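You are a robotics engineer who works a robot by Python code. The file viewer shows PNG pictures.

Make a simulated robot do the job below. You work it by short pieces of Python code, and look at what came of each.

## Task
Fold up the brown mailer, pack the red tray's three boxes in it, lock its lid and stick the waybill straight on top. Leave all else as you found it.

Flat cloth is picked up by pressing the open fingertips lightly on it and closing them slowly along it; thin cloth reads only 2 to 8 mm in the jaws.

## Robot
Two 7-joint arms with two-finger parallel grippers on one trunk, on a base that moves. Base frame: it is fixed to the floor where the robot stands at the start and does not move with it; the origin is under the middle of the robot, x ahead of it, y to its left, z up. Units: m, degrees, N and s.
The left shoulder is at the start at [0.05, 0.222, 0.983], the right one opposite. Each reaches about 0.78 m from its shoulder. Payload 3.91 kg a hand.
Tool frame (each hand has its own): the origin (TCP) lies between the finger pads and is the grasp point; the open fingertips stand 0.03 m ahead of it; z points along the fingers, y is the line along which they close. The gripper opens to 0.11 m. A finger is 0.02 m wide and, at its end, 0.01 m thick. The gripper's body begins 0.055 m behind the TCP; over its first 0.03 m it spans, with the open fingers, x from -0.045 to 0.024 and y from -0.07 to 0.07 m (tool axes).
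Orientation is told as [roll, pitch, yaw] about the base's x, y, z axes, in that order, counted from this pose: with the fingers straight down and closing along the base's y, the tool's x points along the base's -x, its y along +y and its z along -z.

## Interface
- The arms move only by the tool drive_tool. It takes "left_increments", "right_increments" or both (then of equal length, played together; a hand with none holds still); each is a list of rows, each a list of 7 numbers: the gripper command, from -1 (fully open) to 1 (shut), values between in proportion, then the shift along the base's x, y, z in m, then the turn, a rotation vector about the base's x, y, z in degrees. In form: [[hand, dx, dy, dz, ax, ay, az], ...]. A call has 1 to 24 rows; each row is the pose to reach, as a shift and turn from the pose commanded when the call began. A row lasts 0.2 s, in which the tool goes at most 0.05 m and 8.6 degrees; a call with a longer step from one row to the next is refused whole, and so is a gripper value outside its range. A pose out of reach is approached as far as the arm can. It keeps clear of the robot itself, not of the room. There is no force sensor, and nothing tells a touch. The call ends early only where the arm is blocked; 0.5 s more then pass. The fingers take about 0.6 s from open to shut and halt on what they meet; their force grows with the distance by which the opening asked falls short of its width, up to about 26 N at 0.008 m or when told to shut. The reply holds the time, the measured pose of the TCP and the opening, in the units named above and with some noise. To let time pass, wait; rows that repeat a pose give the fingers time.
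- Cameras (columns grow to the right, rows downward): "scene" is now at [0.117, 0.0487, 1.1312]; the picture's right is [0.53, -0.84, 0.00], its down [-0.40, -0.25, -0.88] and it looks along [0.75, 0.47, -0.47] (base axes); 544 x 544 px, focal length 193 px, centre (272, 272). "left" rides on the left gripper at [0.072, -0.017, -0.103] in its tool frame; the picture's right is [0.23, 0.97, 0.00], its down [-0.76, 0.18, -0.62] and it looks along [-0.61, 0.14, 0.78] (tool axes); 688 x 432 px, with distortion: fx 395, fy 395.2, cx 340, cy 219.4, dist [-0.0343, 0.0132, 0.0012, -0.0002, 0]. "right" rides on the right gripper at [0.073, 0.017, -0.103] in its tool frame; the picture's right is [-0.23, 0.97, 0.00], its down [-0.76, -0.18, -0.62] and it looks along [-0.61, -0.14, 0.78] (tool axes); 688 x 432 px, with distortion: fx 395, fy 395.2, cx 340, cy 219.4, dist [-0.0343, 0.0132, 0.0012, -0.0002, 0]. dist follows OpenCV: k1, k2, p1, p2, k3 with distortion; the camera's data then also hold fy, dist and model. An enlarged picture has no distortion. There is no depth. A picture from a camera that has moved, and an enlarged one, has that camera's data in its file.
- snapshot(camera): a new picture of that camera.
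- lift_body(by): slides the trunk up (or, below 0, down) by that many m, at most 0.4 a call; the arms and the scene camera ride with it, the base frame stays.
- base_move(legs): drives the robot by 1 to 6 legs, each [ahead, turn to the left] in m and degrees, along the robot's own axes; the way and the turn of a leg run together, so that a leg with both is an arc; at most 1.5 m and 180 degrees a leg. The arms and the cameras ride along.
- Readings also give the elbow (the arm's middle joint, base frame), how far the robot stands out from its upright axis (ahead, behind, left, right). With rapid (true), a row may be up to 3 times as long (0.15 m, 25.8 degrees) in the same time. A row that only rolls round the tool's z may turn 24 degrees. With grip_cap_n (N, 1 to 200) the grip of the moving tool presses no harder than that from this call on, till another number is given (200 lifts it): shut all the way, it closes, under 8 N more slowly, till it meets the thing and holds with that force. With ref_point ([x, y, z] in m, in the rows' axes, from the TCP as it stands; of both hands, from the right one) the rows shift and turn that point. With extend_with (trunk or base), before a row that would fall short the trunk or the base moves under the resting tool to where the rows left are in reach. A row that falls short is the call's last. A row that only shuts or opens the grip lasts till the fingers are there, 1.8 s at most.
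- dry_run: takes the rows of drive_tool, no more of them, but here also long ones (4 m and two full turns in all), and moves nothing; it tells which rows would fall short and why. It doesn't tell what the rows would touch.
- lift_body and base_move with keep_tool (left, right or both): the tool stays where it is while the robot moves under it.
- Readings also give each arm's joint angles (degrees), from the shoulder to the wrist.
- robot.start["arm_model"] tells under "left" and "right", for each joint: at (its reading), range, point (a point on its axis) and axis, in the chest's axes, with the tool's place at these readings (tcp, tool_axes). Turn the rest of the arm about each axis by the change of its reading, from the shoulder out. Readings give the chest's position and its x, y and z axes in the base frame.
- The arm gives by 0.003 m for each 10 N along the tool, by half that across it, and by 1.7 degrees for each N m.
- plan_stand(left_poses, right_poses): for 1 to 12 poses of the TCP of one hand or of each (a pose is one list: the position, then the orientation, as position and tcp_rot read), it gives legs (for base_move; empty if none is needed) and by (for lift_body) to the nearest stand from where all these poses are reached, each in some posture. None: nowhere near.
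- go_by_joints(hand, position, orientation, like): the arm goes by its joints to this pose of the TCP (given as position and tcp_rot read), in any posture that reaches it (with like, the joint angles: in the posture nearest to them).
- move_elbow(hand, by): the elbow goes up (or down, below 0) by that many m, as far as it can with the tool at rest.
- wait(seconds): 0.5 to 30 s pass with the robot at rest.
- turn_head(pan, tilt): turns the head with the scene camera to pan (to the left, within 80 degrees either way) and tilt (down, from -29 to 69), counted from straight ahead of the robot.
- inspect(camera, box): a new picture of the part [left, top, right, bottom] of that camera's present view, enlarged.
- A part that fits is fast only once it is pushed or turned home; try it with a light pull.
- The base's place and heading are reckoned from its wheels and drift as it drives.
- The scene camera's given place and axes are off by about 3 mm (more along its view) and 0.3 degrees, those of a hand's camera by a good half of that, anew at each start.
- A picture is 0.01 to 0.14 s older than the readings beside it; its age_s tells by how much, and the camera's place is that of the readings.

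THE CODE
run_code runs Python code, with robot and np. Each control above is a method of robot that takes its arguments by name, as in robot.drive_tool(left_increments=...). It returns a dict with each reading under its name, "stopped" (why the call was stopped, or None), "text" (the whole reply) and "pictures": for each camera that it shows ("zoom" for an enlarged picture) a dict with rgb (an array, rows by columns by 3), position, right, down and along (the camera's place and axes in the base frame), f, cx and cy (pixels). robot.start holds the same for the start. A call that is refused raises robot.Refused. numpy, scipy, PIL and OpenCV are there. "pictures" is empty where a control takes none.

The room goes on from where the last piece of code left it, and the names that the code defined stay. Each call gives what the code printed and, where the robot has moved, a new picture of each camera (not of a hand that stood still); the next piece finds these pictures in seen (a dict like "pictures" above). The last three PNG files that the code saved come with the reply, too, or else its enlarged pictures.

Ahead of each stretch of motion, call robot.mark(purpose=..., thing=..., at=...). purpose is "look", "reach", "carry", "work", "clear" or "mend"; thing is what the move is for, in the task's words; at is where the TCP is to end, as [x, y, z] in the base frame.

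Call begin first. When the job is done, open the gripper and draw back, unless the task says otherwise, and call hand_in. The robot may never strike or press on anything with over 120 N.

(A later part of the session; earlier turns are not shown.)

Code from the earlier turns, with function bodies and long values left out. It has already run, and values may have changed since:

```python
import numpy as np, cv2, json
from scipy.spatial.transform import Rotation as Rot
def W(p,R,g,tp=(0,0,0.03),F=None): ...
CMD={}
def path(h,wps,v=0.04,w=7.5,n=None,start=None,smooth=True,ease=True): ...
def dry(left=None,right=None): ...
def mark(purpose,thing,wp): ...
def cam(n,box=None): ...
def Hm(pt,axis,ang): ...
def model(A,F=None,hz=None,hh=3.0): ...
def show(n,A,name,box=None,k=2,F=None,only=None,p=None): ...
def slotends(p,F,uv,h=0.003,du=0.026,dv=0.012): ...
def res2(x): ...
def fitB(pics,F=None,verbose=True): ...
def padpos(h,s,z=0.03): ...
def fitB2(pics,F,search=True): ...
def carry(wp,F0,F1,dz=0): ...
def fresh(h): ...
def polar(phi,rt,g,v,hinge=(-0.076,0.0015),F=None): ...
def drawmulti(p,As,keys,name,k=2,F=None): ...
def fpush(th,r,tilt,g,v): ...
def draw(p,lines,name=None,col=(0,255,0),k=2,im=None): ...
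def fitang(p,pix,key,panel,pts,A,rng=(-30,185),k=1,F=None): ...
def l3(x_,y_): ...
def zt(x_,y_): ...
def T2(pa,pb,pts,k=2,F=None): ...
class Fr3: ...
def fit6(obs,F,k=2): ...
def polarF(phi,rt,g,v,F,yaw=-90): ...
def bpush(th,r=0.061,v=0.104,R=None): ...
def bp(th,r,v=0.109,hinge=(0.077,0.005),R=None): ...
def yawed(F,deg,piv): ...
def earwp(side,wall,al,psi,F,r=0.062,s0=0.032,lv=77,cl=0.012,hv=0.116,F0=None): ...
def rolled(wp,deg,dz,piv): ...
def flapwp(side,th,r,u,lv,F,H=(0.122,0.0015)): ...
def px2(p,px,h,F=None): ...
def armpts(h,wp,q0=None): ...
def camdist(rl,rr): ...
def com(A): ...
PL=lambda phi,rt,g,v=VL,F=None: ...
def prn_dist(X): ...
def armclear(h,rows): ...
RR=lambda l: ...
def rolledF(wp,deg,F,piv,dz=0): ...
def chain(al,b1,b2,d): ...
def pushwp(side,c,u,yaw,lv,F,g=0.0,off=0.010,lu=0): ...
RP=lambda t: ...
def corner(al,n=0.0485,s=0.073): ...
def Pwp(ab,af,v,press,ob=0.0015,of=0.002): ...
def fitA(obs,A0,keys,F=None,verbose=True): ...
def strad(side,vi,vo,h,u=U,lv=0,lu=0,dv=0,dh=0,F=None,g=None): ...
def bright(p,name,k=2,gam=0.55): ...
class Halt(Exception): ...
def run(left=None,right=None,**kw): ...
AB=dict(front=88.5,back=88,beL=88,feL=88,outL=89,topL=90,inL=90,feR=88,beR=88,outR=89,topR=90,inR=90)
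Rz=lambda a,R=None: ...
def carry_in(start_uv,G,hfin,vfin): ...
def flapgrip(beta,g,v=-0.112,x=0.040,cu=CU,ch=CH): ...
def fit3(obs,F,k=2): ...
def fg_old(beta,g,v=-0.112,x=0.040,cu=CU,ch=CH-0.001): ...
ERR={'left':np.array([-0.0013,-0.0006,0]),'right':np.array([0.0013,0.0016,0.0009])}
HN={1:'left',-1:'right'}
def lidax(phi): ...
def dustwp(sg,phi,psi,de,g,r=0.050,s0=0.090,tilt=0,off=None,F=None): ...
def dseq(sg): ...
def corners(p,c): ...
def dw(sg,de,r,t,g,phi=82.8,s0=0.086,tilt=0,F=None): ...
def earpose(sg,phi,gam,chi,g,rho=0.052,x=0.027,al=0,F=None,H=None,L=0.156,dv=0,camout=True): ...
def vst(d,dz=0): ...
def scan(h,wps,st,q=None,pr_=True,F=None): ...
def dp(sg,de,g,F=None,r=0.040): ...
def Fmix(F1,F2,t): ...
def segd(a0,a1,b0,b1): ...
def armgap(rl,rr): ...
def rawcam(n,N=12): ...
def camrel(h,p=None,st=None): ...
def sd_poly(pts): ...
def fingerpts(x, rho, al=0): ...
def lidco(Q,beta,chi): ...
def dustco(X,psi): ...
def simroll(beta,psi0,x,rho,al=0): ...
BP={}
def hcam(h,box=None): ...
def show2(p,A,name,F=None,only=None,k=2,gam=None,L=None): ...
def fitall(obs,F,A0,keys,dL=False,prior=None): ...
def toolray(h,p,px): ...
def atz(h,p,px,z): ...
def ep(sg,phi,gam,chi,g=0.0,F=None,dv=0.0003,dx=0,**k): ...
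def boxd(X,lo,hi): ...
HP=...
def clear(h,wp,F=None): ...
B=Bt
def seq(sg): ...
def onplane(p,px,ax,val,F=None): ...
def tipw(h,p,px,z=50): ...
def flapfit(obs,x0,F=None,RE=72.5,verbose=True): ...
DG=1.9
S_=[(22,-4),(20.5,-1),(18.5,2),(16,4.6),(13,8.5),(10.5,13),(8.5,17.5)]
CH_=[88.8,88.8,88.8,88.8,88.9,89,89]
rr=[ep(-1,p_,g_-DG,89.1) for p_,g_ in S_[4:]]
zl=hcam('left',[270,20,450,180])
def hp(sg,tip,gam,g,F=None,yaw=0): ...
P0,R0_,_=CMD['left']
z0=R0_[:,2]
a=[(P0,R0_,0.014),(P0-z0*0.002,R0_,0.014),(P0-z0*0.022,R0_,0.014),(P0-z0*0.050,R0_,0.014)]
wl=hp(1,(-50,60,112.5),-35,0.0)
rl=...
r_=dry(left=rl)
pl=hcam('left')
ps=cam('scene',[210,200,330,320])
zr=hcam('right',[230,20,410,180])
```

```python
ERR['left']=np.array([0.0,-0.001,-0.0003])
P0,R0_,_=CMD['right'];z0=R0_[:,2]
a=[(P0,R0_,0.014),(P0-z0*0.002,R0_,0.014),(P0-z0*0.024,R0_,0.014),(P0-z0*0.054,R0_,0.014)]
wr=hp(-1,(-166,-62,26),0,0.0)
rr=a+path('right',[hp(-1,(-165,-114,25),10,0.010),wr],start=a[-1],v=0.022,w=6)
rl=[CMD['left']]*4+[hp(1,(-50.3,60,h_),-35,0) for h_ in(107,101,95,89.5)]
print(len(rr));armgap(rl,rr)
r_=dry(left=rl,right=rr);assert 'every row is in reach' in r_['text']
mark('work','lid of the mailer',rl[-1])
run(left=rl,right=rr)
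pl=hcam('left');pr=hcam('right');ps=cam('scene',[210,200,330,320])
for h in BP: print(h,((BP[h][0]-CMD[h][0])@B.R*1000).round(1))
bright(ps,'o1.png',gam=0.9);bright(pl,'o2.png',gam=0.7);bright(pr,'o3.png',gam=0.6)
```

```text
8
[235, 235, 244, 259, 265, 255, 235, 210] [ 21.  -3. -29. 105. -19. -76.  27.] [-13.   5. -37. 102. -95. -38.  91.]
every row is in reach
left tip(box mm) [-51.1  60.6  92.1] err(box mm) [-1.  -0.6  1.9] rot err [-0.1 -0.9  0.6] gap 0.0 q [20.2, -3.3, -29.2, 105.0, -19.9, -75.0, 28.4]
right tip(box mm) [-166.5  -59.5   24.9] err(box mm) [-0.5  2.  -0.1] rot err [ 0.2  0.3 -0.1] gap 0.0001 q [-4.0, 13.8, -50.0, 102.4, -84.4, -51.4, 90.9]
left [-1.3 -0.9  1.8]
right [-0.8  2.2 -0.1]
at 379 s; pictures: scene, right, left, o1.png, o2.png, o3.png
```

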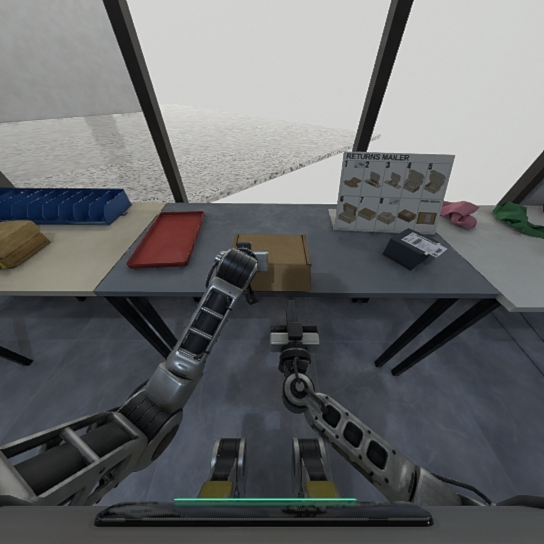

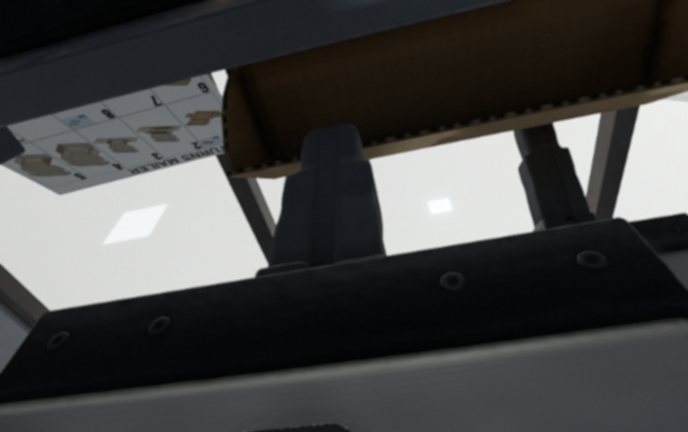

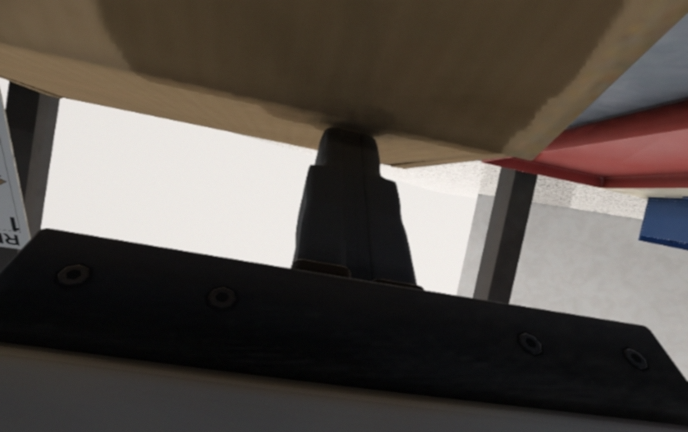

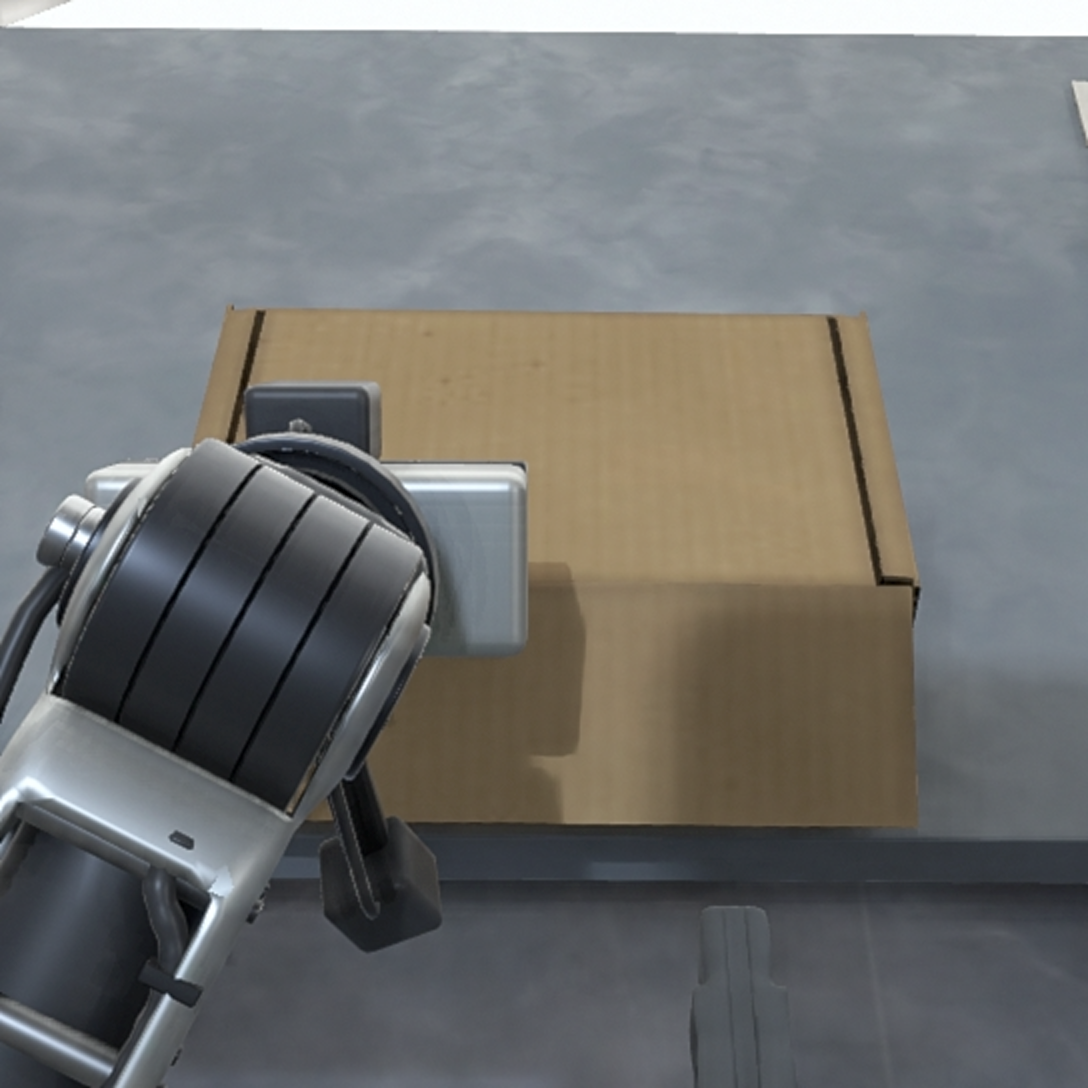

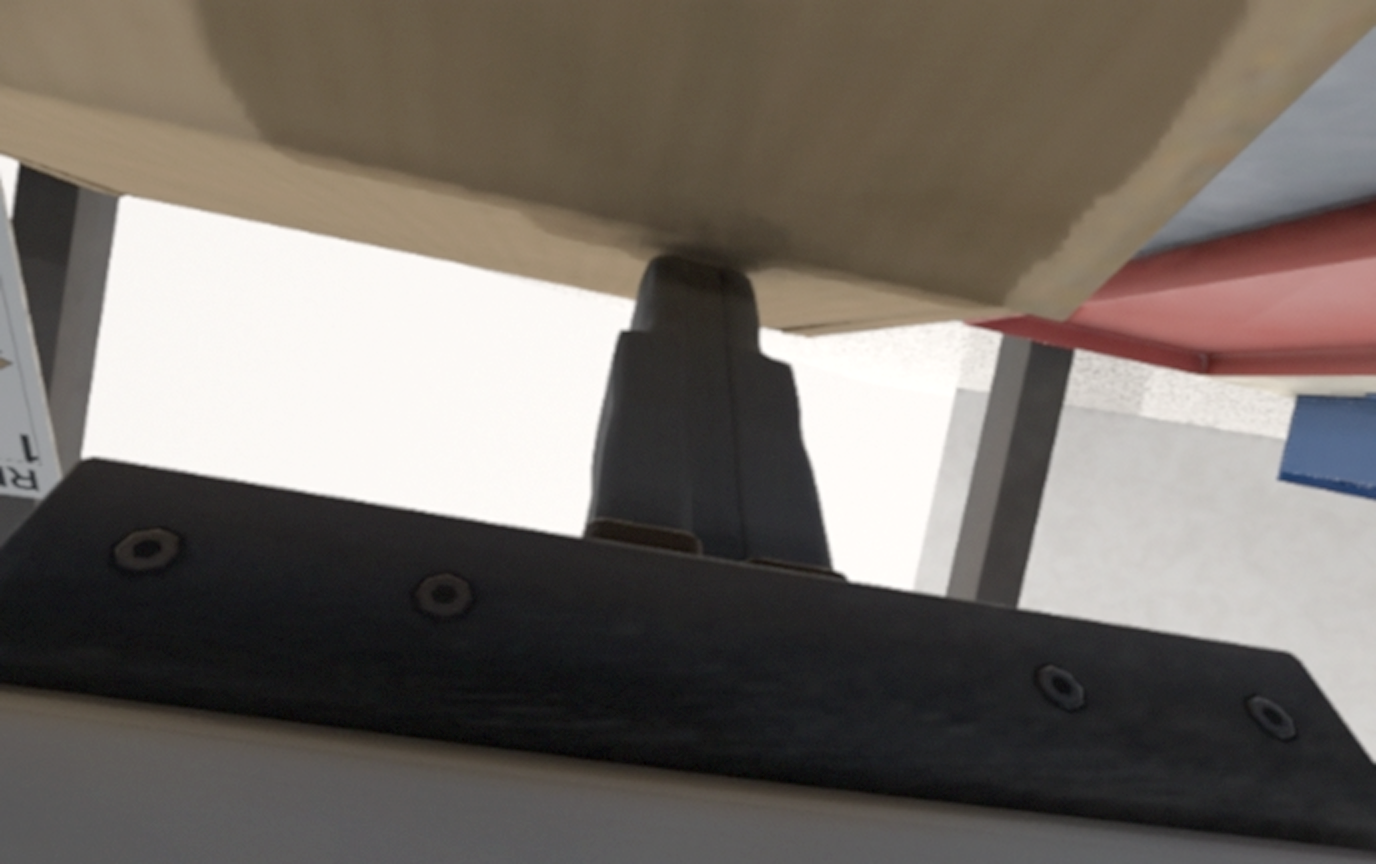

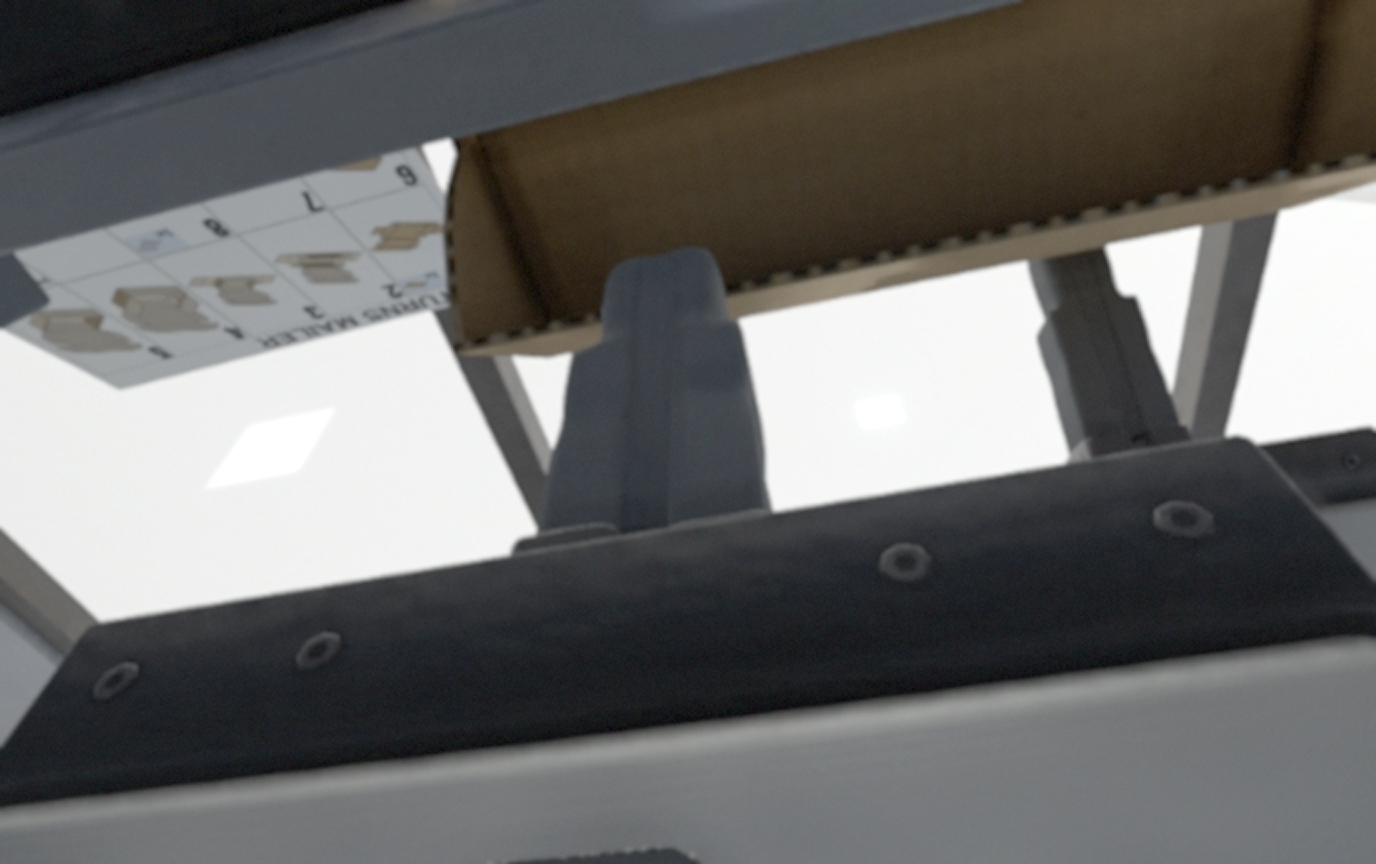

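```python
y=flapfit([(ps,(0,-118.5,-1.3),(912,588),(1,1)),(ps,(77,-118.5,-1.3),(918,826),(1,1)),(pr,(77,-118.5,-1.3),(457,353),(1,1)),(pl,(0,118.5,-1.3),(1066,320),(1,1))],[-77,82,45,0,0])
a=np.radians(y[2]);print('edge',y[0]-77*np.cos(a),y[1]-77*np.sin(a))
print('back corners',px2(ps,(232,307),0.081),px2(ps,(865,313),0.081),'front',px2(ps,(917,586),0.081))
```

```text
[-75.6  82.7  35.8   0.2  -0.6] [-0.6 -1.  -0.7  0.4 -1.2  0.4 -0.  -0.1]
tips [-36.1 117.2  20.9] [ -38.4 -116.8   20.9]
edge -138.08000844161117 37.59675538102672
back corners [ 78.5842 119.6762  81.    ] [  78.496  -122.5132   81.    ] front [ -75.0533 -121.169    81.    ]
at 379 s; pictures: none, as the robot has not moved
```

```python
ERR['right']=np.array([0.0,0.001,0.0003])
def fpush(g_,x=0.058,gap=0,C=(-76.5,79.5)):
    a=np.radians(g_);u=C[0]-x*1000*np.cos(a)-(1.3+gap)*np.sin(a);h=C[1]-x*1000*np.sin(a)+(1.3+gap)*np.cos(a)
    return hp(-1,(u,-60,h+9.5),0,0.0)
rr=path('right',[hp(-1,(-156,-60,50),0,0.0),fpush(36,gap=9,x=0.064)],v=0.022)+[fpush(g_) for g_ in(38,48,58,68,77,83,86.5)]
rl=[hp(1,(-50.3,60,h_),-35,0) for h_ in(87.5,85.5)]
print([(B.l(r_[0]+r_[1][:,2]*0.03)*1000).round(0).astype(int).tolist() for r_ in rr]);print([clear('right',r_) for r_ in rr[-2:]]);armgap(rl,rr)
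r_=dry(left=rl,right=rr);assert 'every row is in reach' in r_['text']
mark('work','front flap of the mailer',rr[-1])
run(left=rl,right=rr)
pl=hcam('left');pr=hcam('right');ps=cam('scene',[210,200,330,320])
for h in BP: print(h,((BP[h][0]-CMD[h][0])@B.R*1000).round(1))
bright(ps,'o1.png',gam=0.9);bright(pl,'o2.png',gam=0.7);bright(pr,'o3.png',gam=0.6)
```

```text
[[-161, -61, 43], [-151, -61, 53], [-134, -61, 59], [-123, -61, 54], [-116, -61, 46], [-108, -61, 40], [-99, -61, 35], [-91, -61, 32], [-85, -61, 31], [-81, -61, 31]]
[[123, 84, 89, 57, 144], [119, 80, 85, 54, 141]]
[195, 183, 172, 171, 172, 173, 172, 171, 170, 169] [ 20.  -3. -29. 104. -19. -75.  28.] [  8.  10. -46.  91. -78. -45.  90.]
every row is in reach
left tip(box mm) [-51.8  60.2  88.4] err(box mm) [-1.8 -1.   2.2] rot err [-0.1 -0.9  0.6] gap 0.0 q [19.7, -3.1, -29.3, 104.8, -20.0, -74.3, 28.7]
right tip(box mm) [-81.7 -59.8  32.2] err(box mm) [-0.4  1.3  1.3] rot err [ 0.3 -0.  -0.2] gap 0.0001 q [7.3, 9.1, -44.8, 91.2, -78.3, -44.8, 90.2]
left [-2.2 -0.8  1.6]
right [-0.2  1.4  1.2]
at 382 s; pictures: scene, right, left, o1.png, o2.png, o3.png
```

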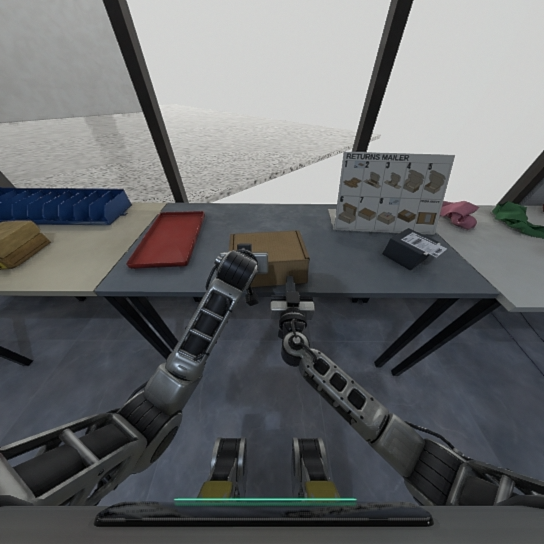

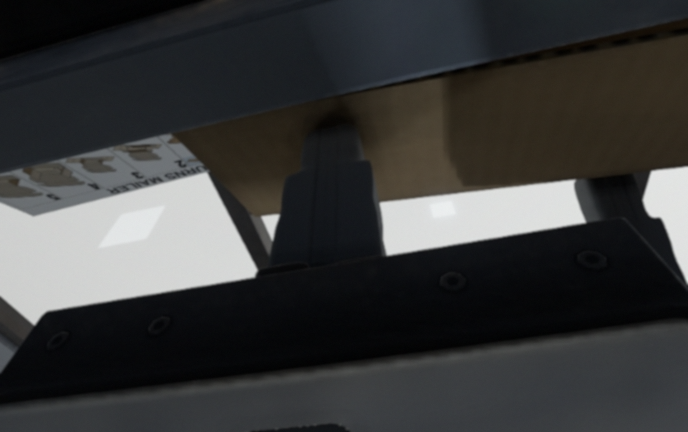

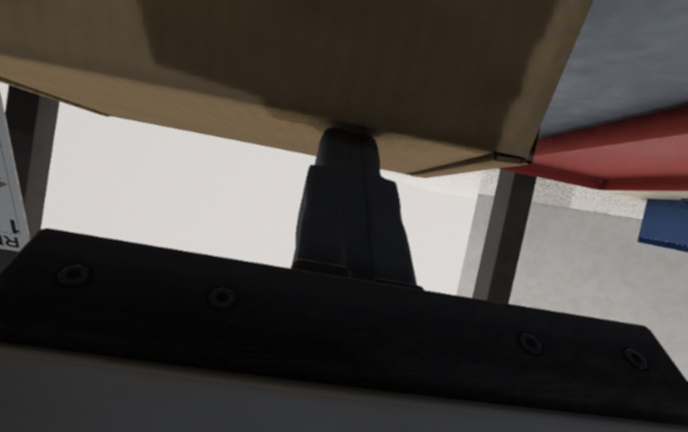

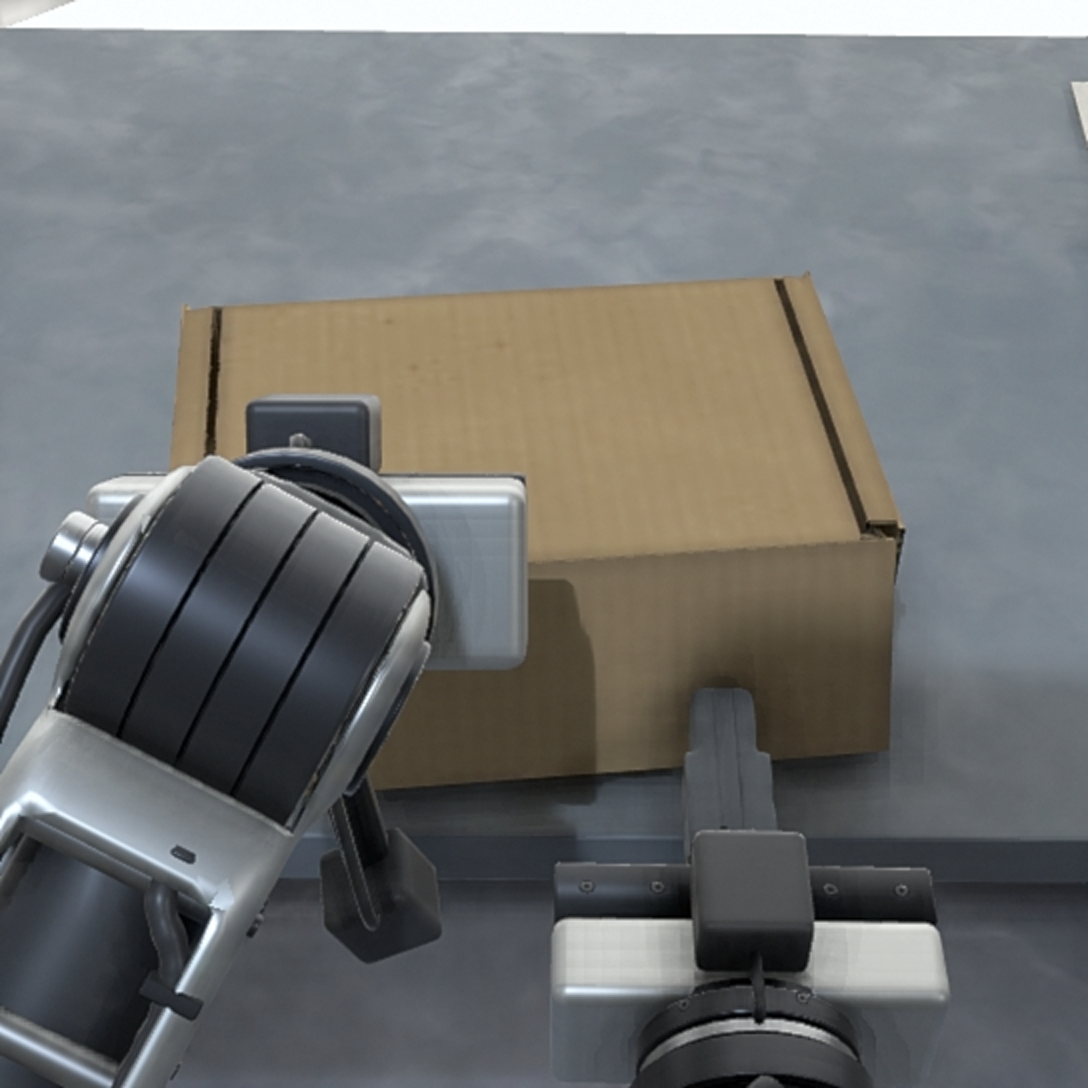

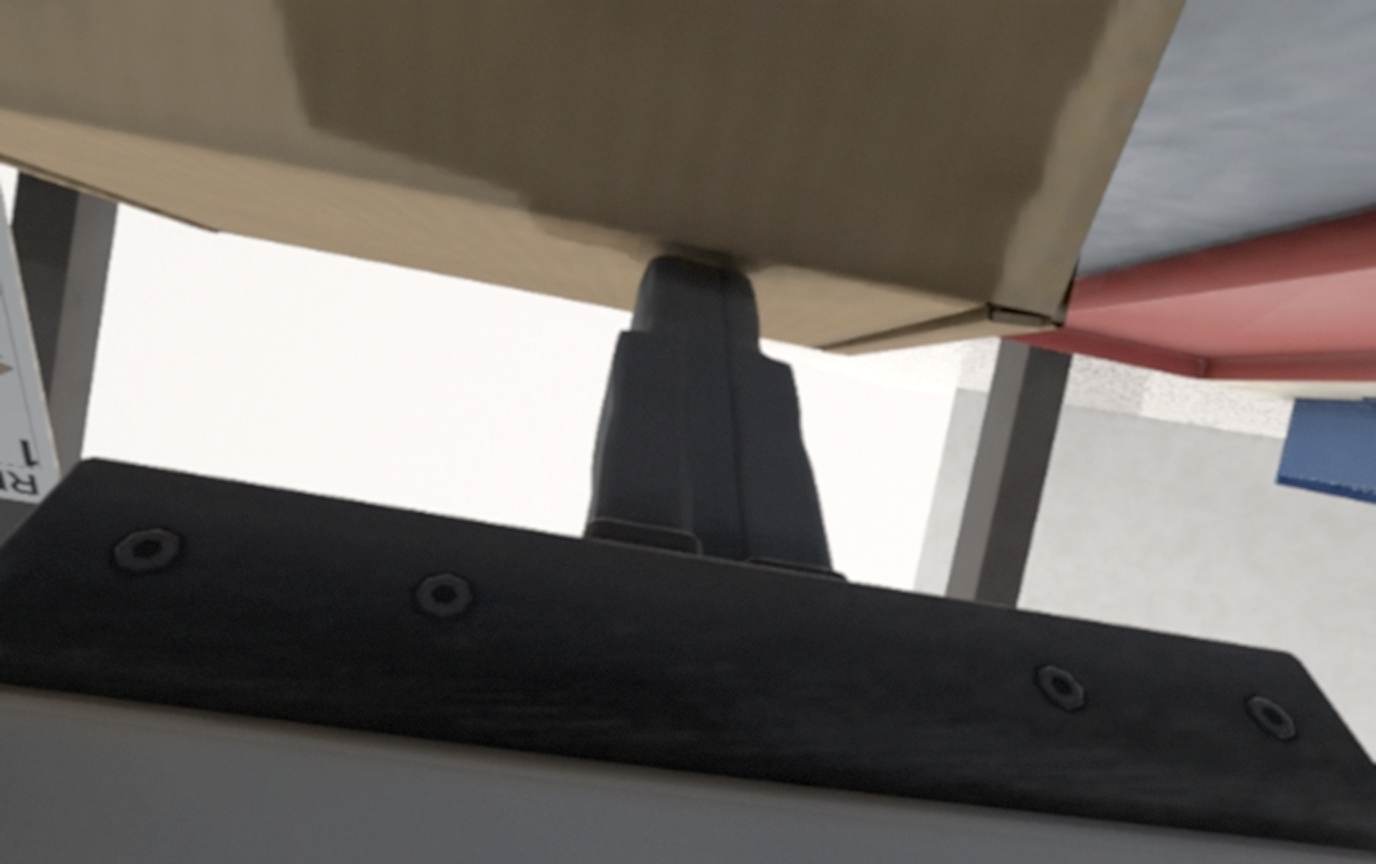

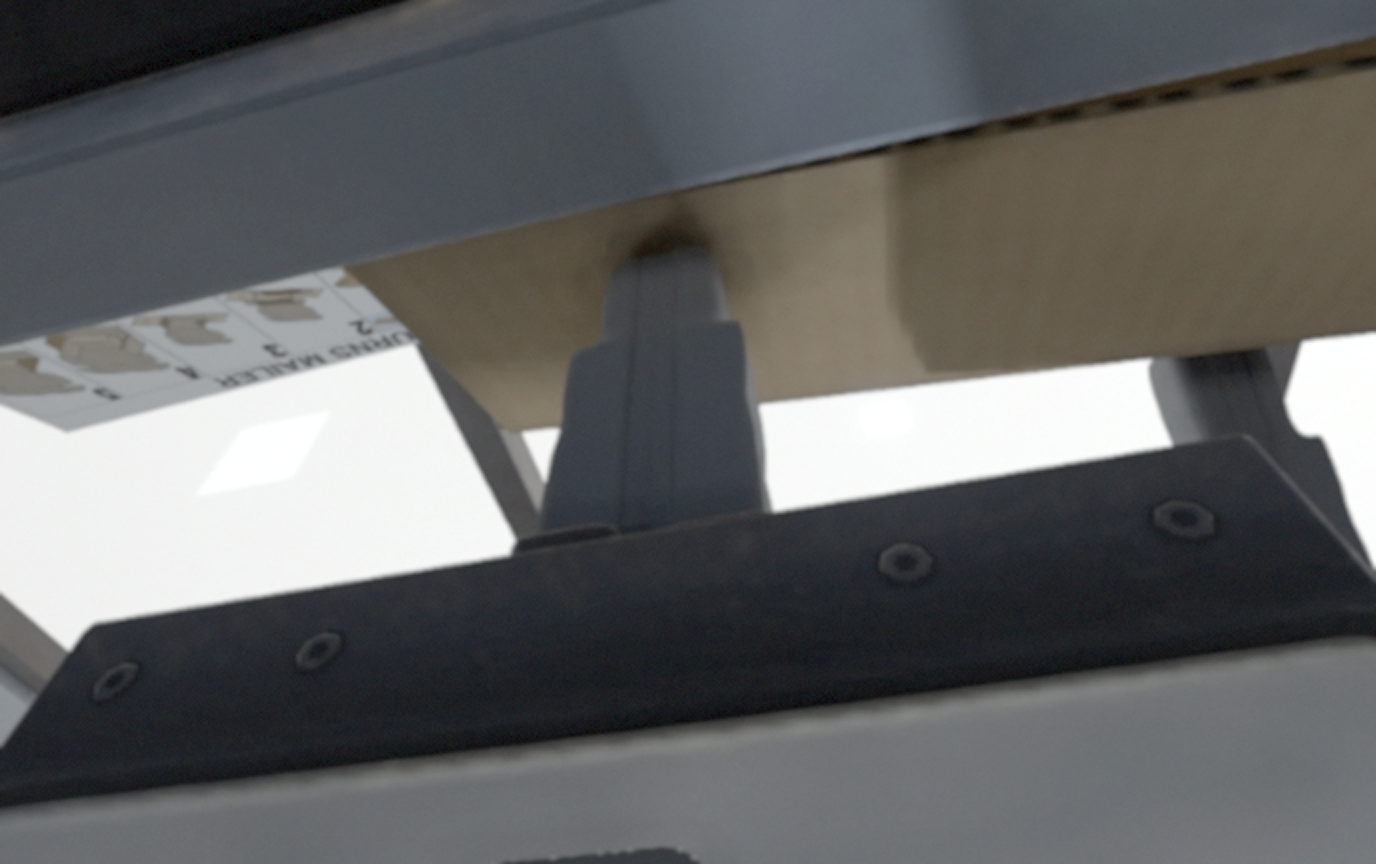

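```python
obs=[(ps,None,(77,121.3,81),(186,306),1),(ps,None,(77,-121.3,81),(808,273),1),(ps,None,(-77,-121.3,81),(903,528),1),(pl,None,(-77,121.3,81),(1060,325),0.5),
(ps,'flap',(387,-118.5,0),(889,749),1),(ps,'flap',(310,-118.5,0),(894,541),1),(pr,'flap',(310,-118.5,0),(510,432),0.5)]
A=dict(AB,back=89,lid=91,flap=72,lockL=89,lockR=89,dustL=88,dustR=88)
G,A=fitall(obs,B,A,['lid','flap'])
for h in BP: print(h,(G.l(BP[h][0]+BP[h][1]@[0.01,0,0.03])*1000).round(1))
Bq=B;B=G
ERR['right']=np.array([-0.0002,0.0005,0.0008])
cv=G.l(BP['left'][0]+BP['left'][1]@[0.01,0,0.03])[1]*1000
w1=hp(-1,(-104,-45,30),0,0,yaw=0);w2=hp(-1,(-108,20,28),0,0,yaw=14);w3=hp(-1,(-102,cv-10,27),0,0,yaw=20)
rr=path('right',[w1,w2,w3],v=0.03,w=6)+[hp(-1,(u_,cv-10,27),0,0,yaw=20) for u_ in(-95,-89,-85)]
print(len(rr),[clear('right',r_) for r_ in rr[-2:]]);armgap([CMD['left']],rr)
cl_=BP['left'][0]+BP['left'][1]@np.array([0.082,-0.018,-0.110])
print('cam dist',[round(1000*min(np.linalg.norm(r_[0]+HP@r_[1].T-cl_,axis=1))) for r_ in rr],[round(1000*segd(r_[0]-r_[1][:,2]*0.09,r_[0]-r_[1][:,2]*0.2,cl_,cl_)) for r_ in rr])
r_=dry(right=rr)
```

```text
None (77, 121.3, 81) [-0.2 -0.2]
    None (77, -121.3, 81) [-0.2 -0.5]
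    None (-77, -121.3, 81) [ 0.  -0.5]
    None (-77, 121.3, 81) [0.  1.2]
    flap (387, -118.5, 0) [-0.6  0.4]
    flap (310, -118.5, 0) [0.5 0. ]
    flap (310, -118.5, 0) [-1.5  2.1]
shift [16.81  8.47  6.47] {'lid': 91.9, 'flap': 66.2} dL 0
left [-68.3  59.9  79.5]
right [-105.4  -56.6   22.1]
8 [[126, 71, 66, 13, 113], [122, 67, 62, 9, 109]]
[168, 163, 153, 143, 132, 130, 128, 127] [ 20.  -3. -29. 104. -19. -75.  28.] [ 17.  10. -52.  83. -79. -23. 100.]
cam dist [62, 58, 52, 50, 45, 47, 49, 49] [125, 120, 108, 97, 88, 90, 91, 92]
every row is in reach
at 382 s; pictures: scene
```

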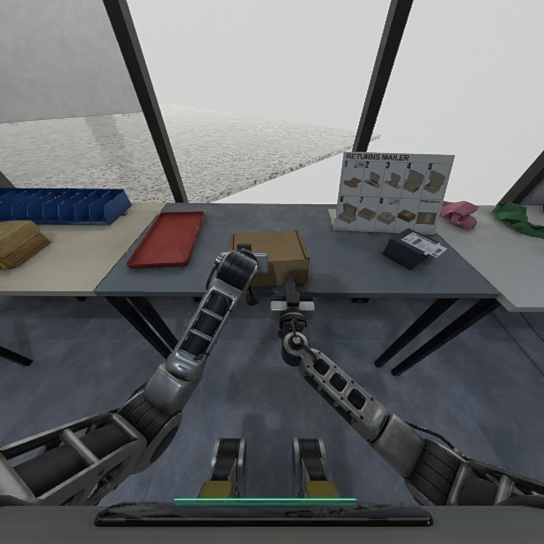

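```python
ERR['left']=np.array([-0.001,-0.0008,0.0006])
P0,R0_,_=CMD['left']
def lpress(h_,u=-42,v=-52): return hp(1,(u,v,h_+10*np.cos(np.radians(48))),-48,0,yaw=-14)
rl=path('left',[(P0+np.array([0,0,0.010]),R0_,0.0),hp(1,(-52,10,98),-41,0,yaw=-9),lpress(87)],v=0.028,w=6)+[lpress(81),lpress(77.5)]
print(len(rl));armgap(rl,[CMD['right']])
r_=dry(left=rl);assert 'every row is in reach' in r_['text']
mark('mend','lid of the mailer',rl[-1])
run(left=rl)
pl=hcam('left');print('left',((BP['left'][0]-CMD['left'][0])@B.R*1000).round(1),(B.l(BP['left'][0]+BP['left'][1]@[0.01,0,0.03])*1000).round(1))
rr=[hp(-1,(u_,-57,h_),0,0,yaw=y_) for u_,h_,y_ in((-99,31,-4),(-92,30,-2),(-87,29.7,0),(-83.5,29.5,0))]
mark('work','front flap of the mailer',rr[-1])
run(right=rr)
pl=hcam('left');pr=hcam('right');ps=cam('scene',[205,200,325,320])
for h in BP: print(h,((BP[h][0]-CMD[h][0])@B.R*1000).round(1),(B.l(BP[h][0]+BP[h][1]@[0.01,0,0.03])*1000).round(1))
A.update(flap=86)
show2(ps,A,'o1.png',gam=0.9,only=['flap','outL','outR']);show2(pl,A,'o2.png',gam=0.7,only=['flap','outL','outR']);show2(pr,A,'o3.png',gam=0.6,only=['flap','outL','outR'])
```

```text
7
[175, 166, 161, 159, 161, 156, 153] [ 37. -17. -29.  78. -13. -80.  25.] [  7.   9. -45.  91. -78. -45.  90.]
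every row is in reach
left tip(box mm) [-42.1 -51.7  87.6] err(box mm) [-1.5 -0.6  3.7] rot err [-0.3 -0.8  0.6] gap 0.0 q [39.4, -12.6, -35.5, 79.5, -8.3, -81.5, 31.1]
right tip(box mm) [-105.6  -57.5   31.8] err(box mm) [-0.2  0.5  0.9] rot err [ 0.3  0.  -0.1] gap 0.0001 q [7.4, 9.2, -44.8, 91.2, -78.1, -44.6, 90.2]
left [-2.3 -0.1  3.4] [-50.1 -49.5  80.5]
left tip(box mm) [-41.5 -51.6  86.9] err(box mm) [-0.9 -0.7  3. ] rot err [-0.1 -0.9  0.9] gap 0.0 q [39.3, -12.5, -35.5, 79.5, -8.4, -81.3, 31.1]
right tip(box mm) [-83.3 -57.2  28. ] err(box mm) [ 0.   0.2 -0.4] rot err [0.1 0.6 0.3] gap 0.0001 q [10.7, 12.5, -44.5, 89.2, -75.0, -36.6, 92.2]
left [-1.7  0.4  2.5] [-49.4 -48.9  79.6]
right [-0.8  0.5 -0.5] [-84.2 -56.8  17.9]
at 384 s; pictures: scene, right, left, o1.png, o2.png, o3.png
```

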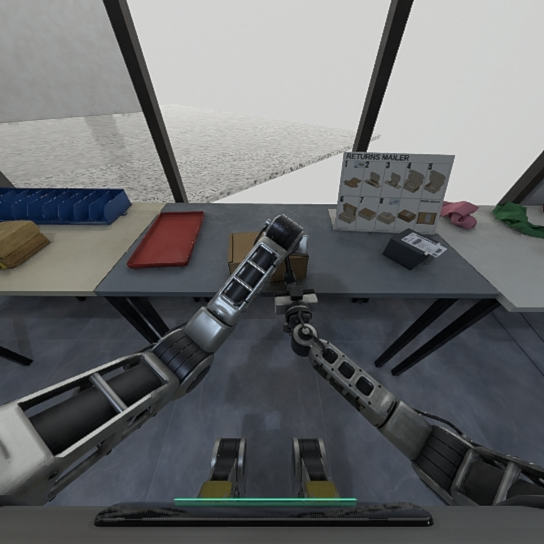

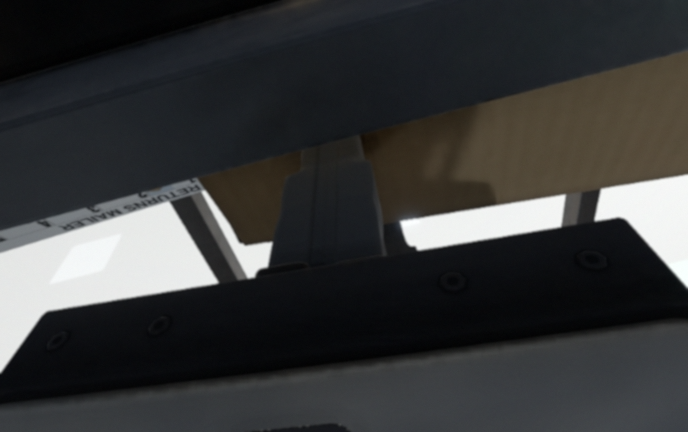

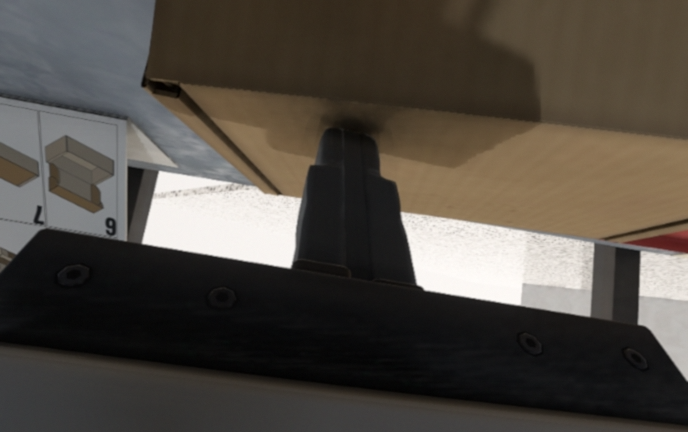

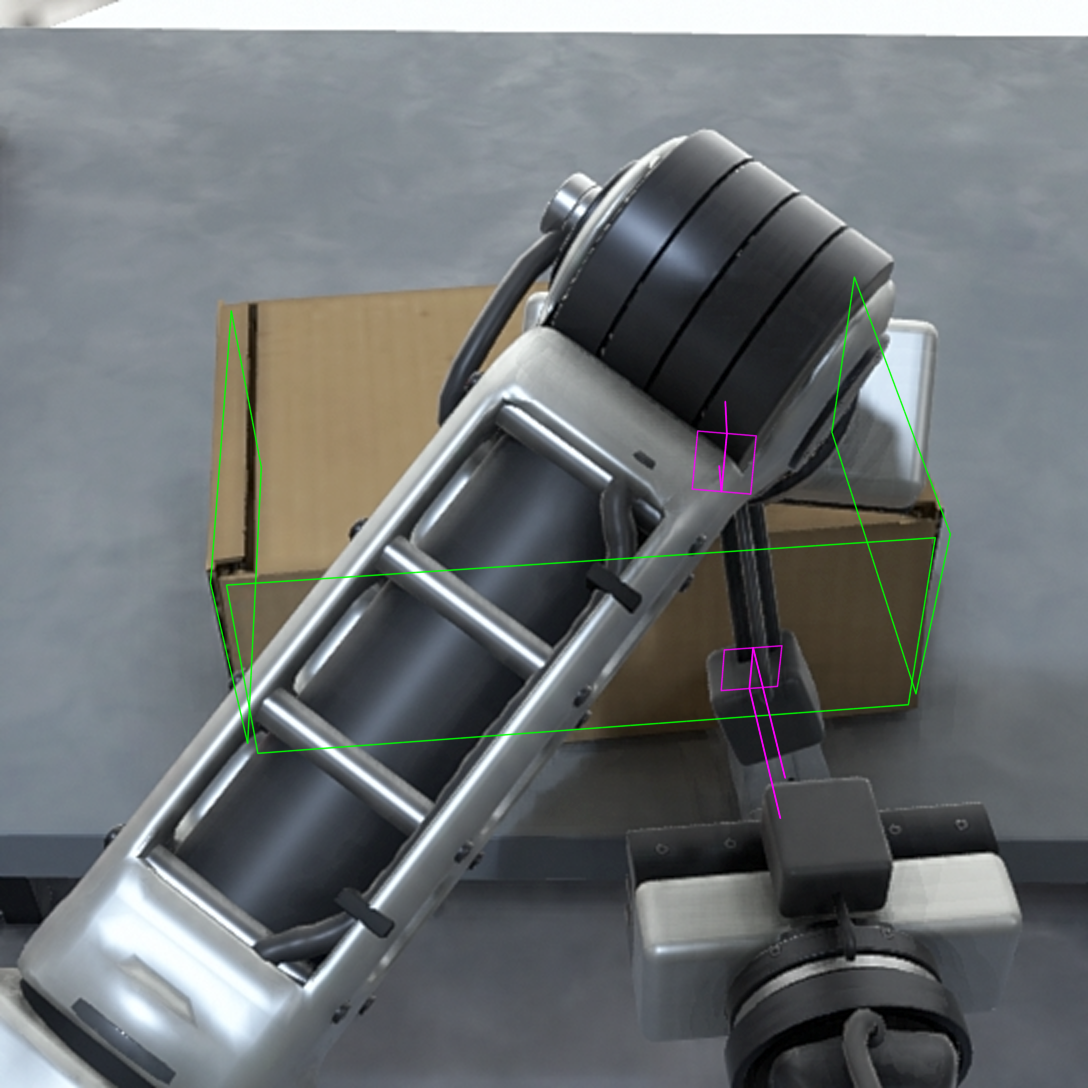

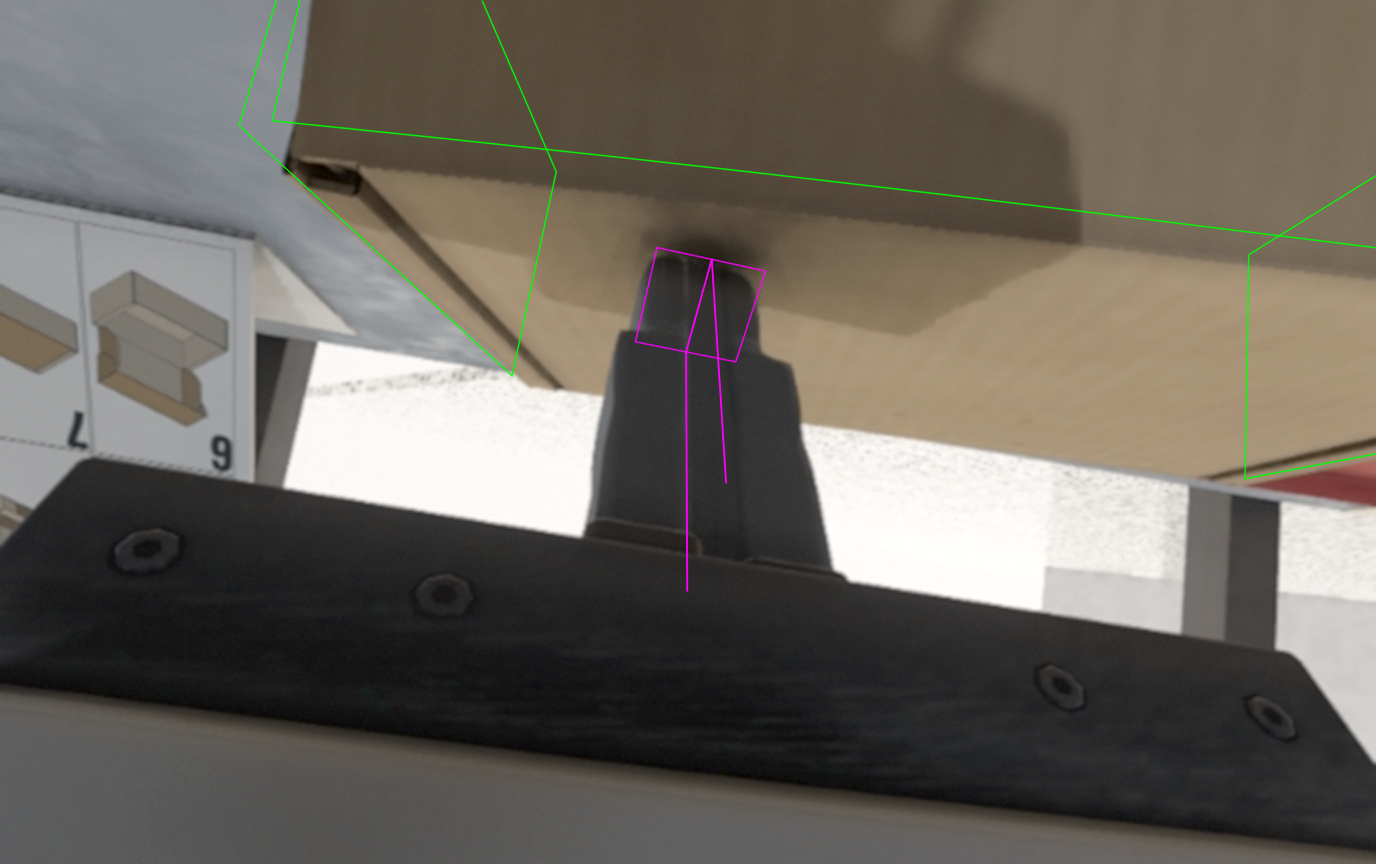

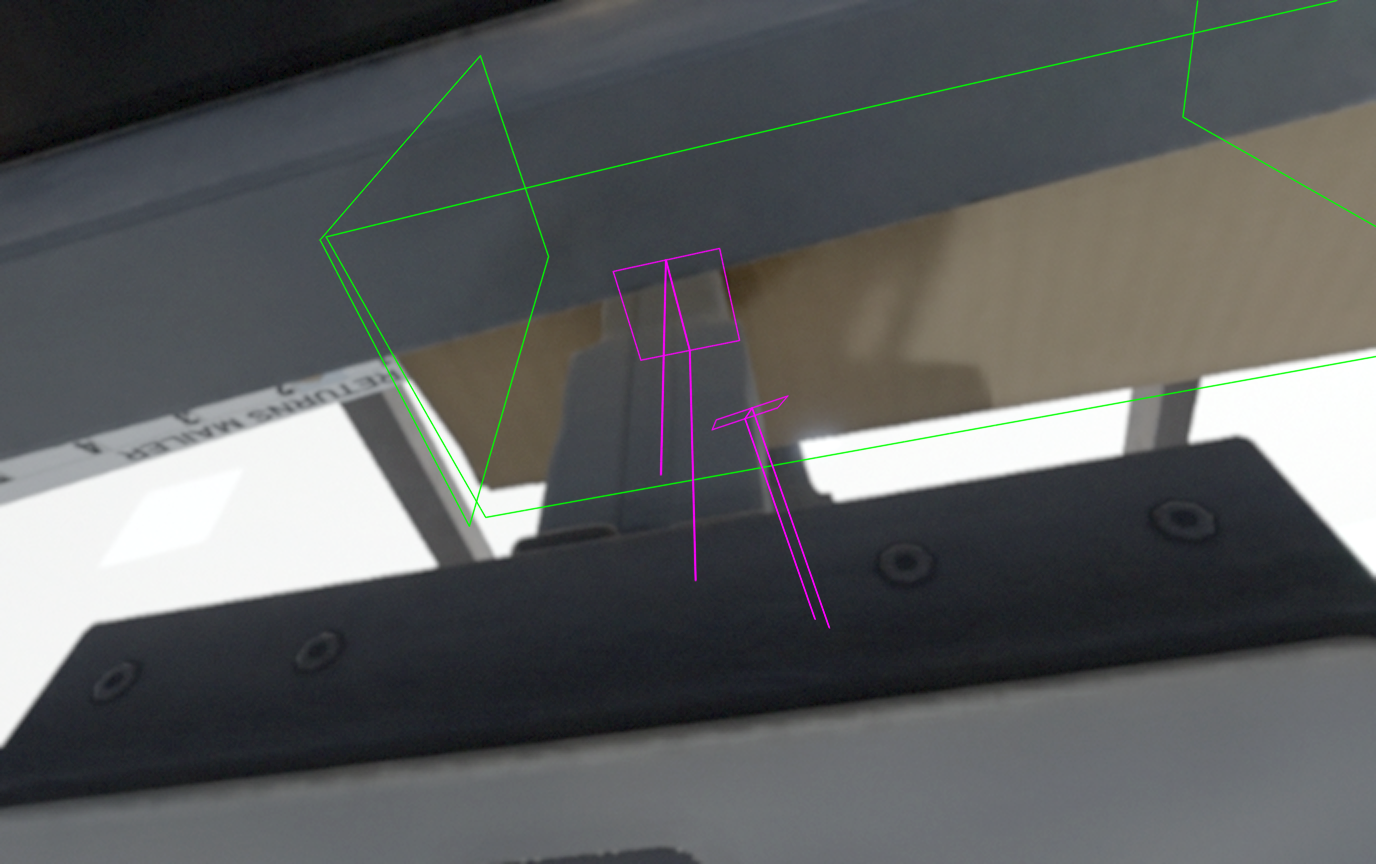

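```python
obs=[(ps,None,(77,121.3,81),(222,300),1),(ps,None,(-77,121.3,81),(209,571),1),(ps,None,(-77,-121.3,81),(941,511),1),(pl,None,(-77,-121.3,81),(287,170),1),(pr,None,(-77,-121.3,81),(488,488),0.5),
(ps,'flap',(387,-118.5,0),(916,707),1),(ps,'flap',(310,-118.5,0),(936,522),.7),(pl,'flap',(310,-118.5,0),(297,155),0.7)]
G,A=fitall(obs,B,A,['lid','flap'])
for h in BP: print(h,(G.l(BP[h][0]+BP[h][1]@[0.01,0,0.03])*1000).round(1))
zl=hcam('left',[110,20,230,120]);bright(zl,'o1.png',gam=0.6)
zs=cam('scene',[220,250,250,280]);bright(zs,'o2.png',gam=0.7)
zs2=cam('scene',[290,250,320,280]);bright(zs2,'o3.png',gam=0.7)
```

```text
None (77, 121.3, 81) [-0.9  0.2]
    None (-77, 121.3, 81) [-0.1 -1. ]
    None (-77, -121.3, 81) [-0.6 -1. ]
    None (-77, -121.3, 81) [-1.2  0.8]
    None (-77, -121.3, 81) [-0.6  4.2]
    flap (387, -118.5, 0) [-0.4  0.2]
    flap (310, -118.5, 0) [-1.2 -0.7]
    flap (310, -118.5, 0) [-1.5 -0.4]
shift [6.89 2.71 1.38] {'lid': 91.4, 'flap': 77.8} dL 0
left [-57.5 -50.2  79.6]
right [-92.5 -57.3  17.9]
at 384 s; pictures: o1.png, o2.png, o3.png
```

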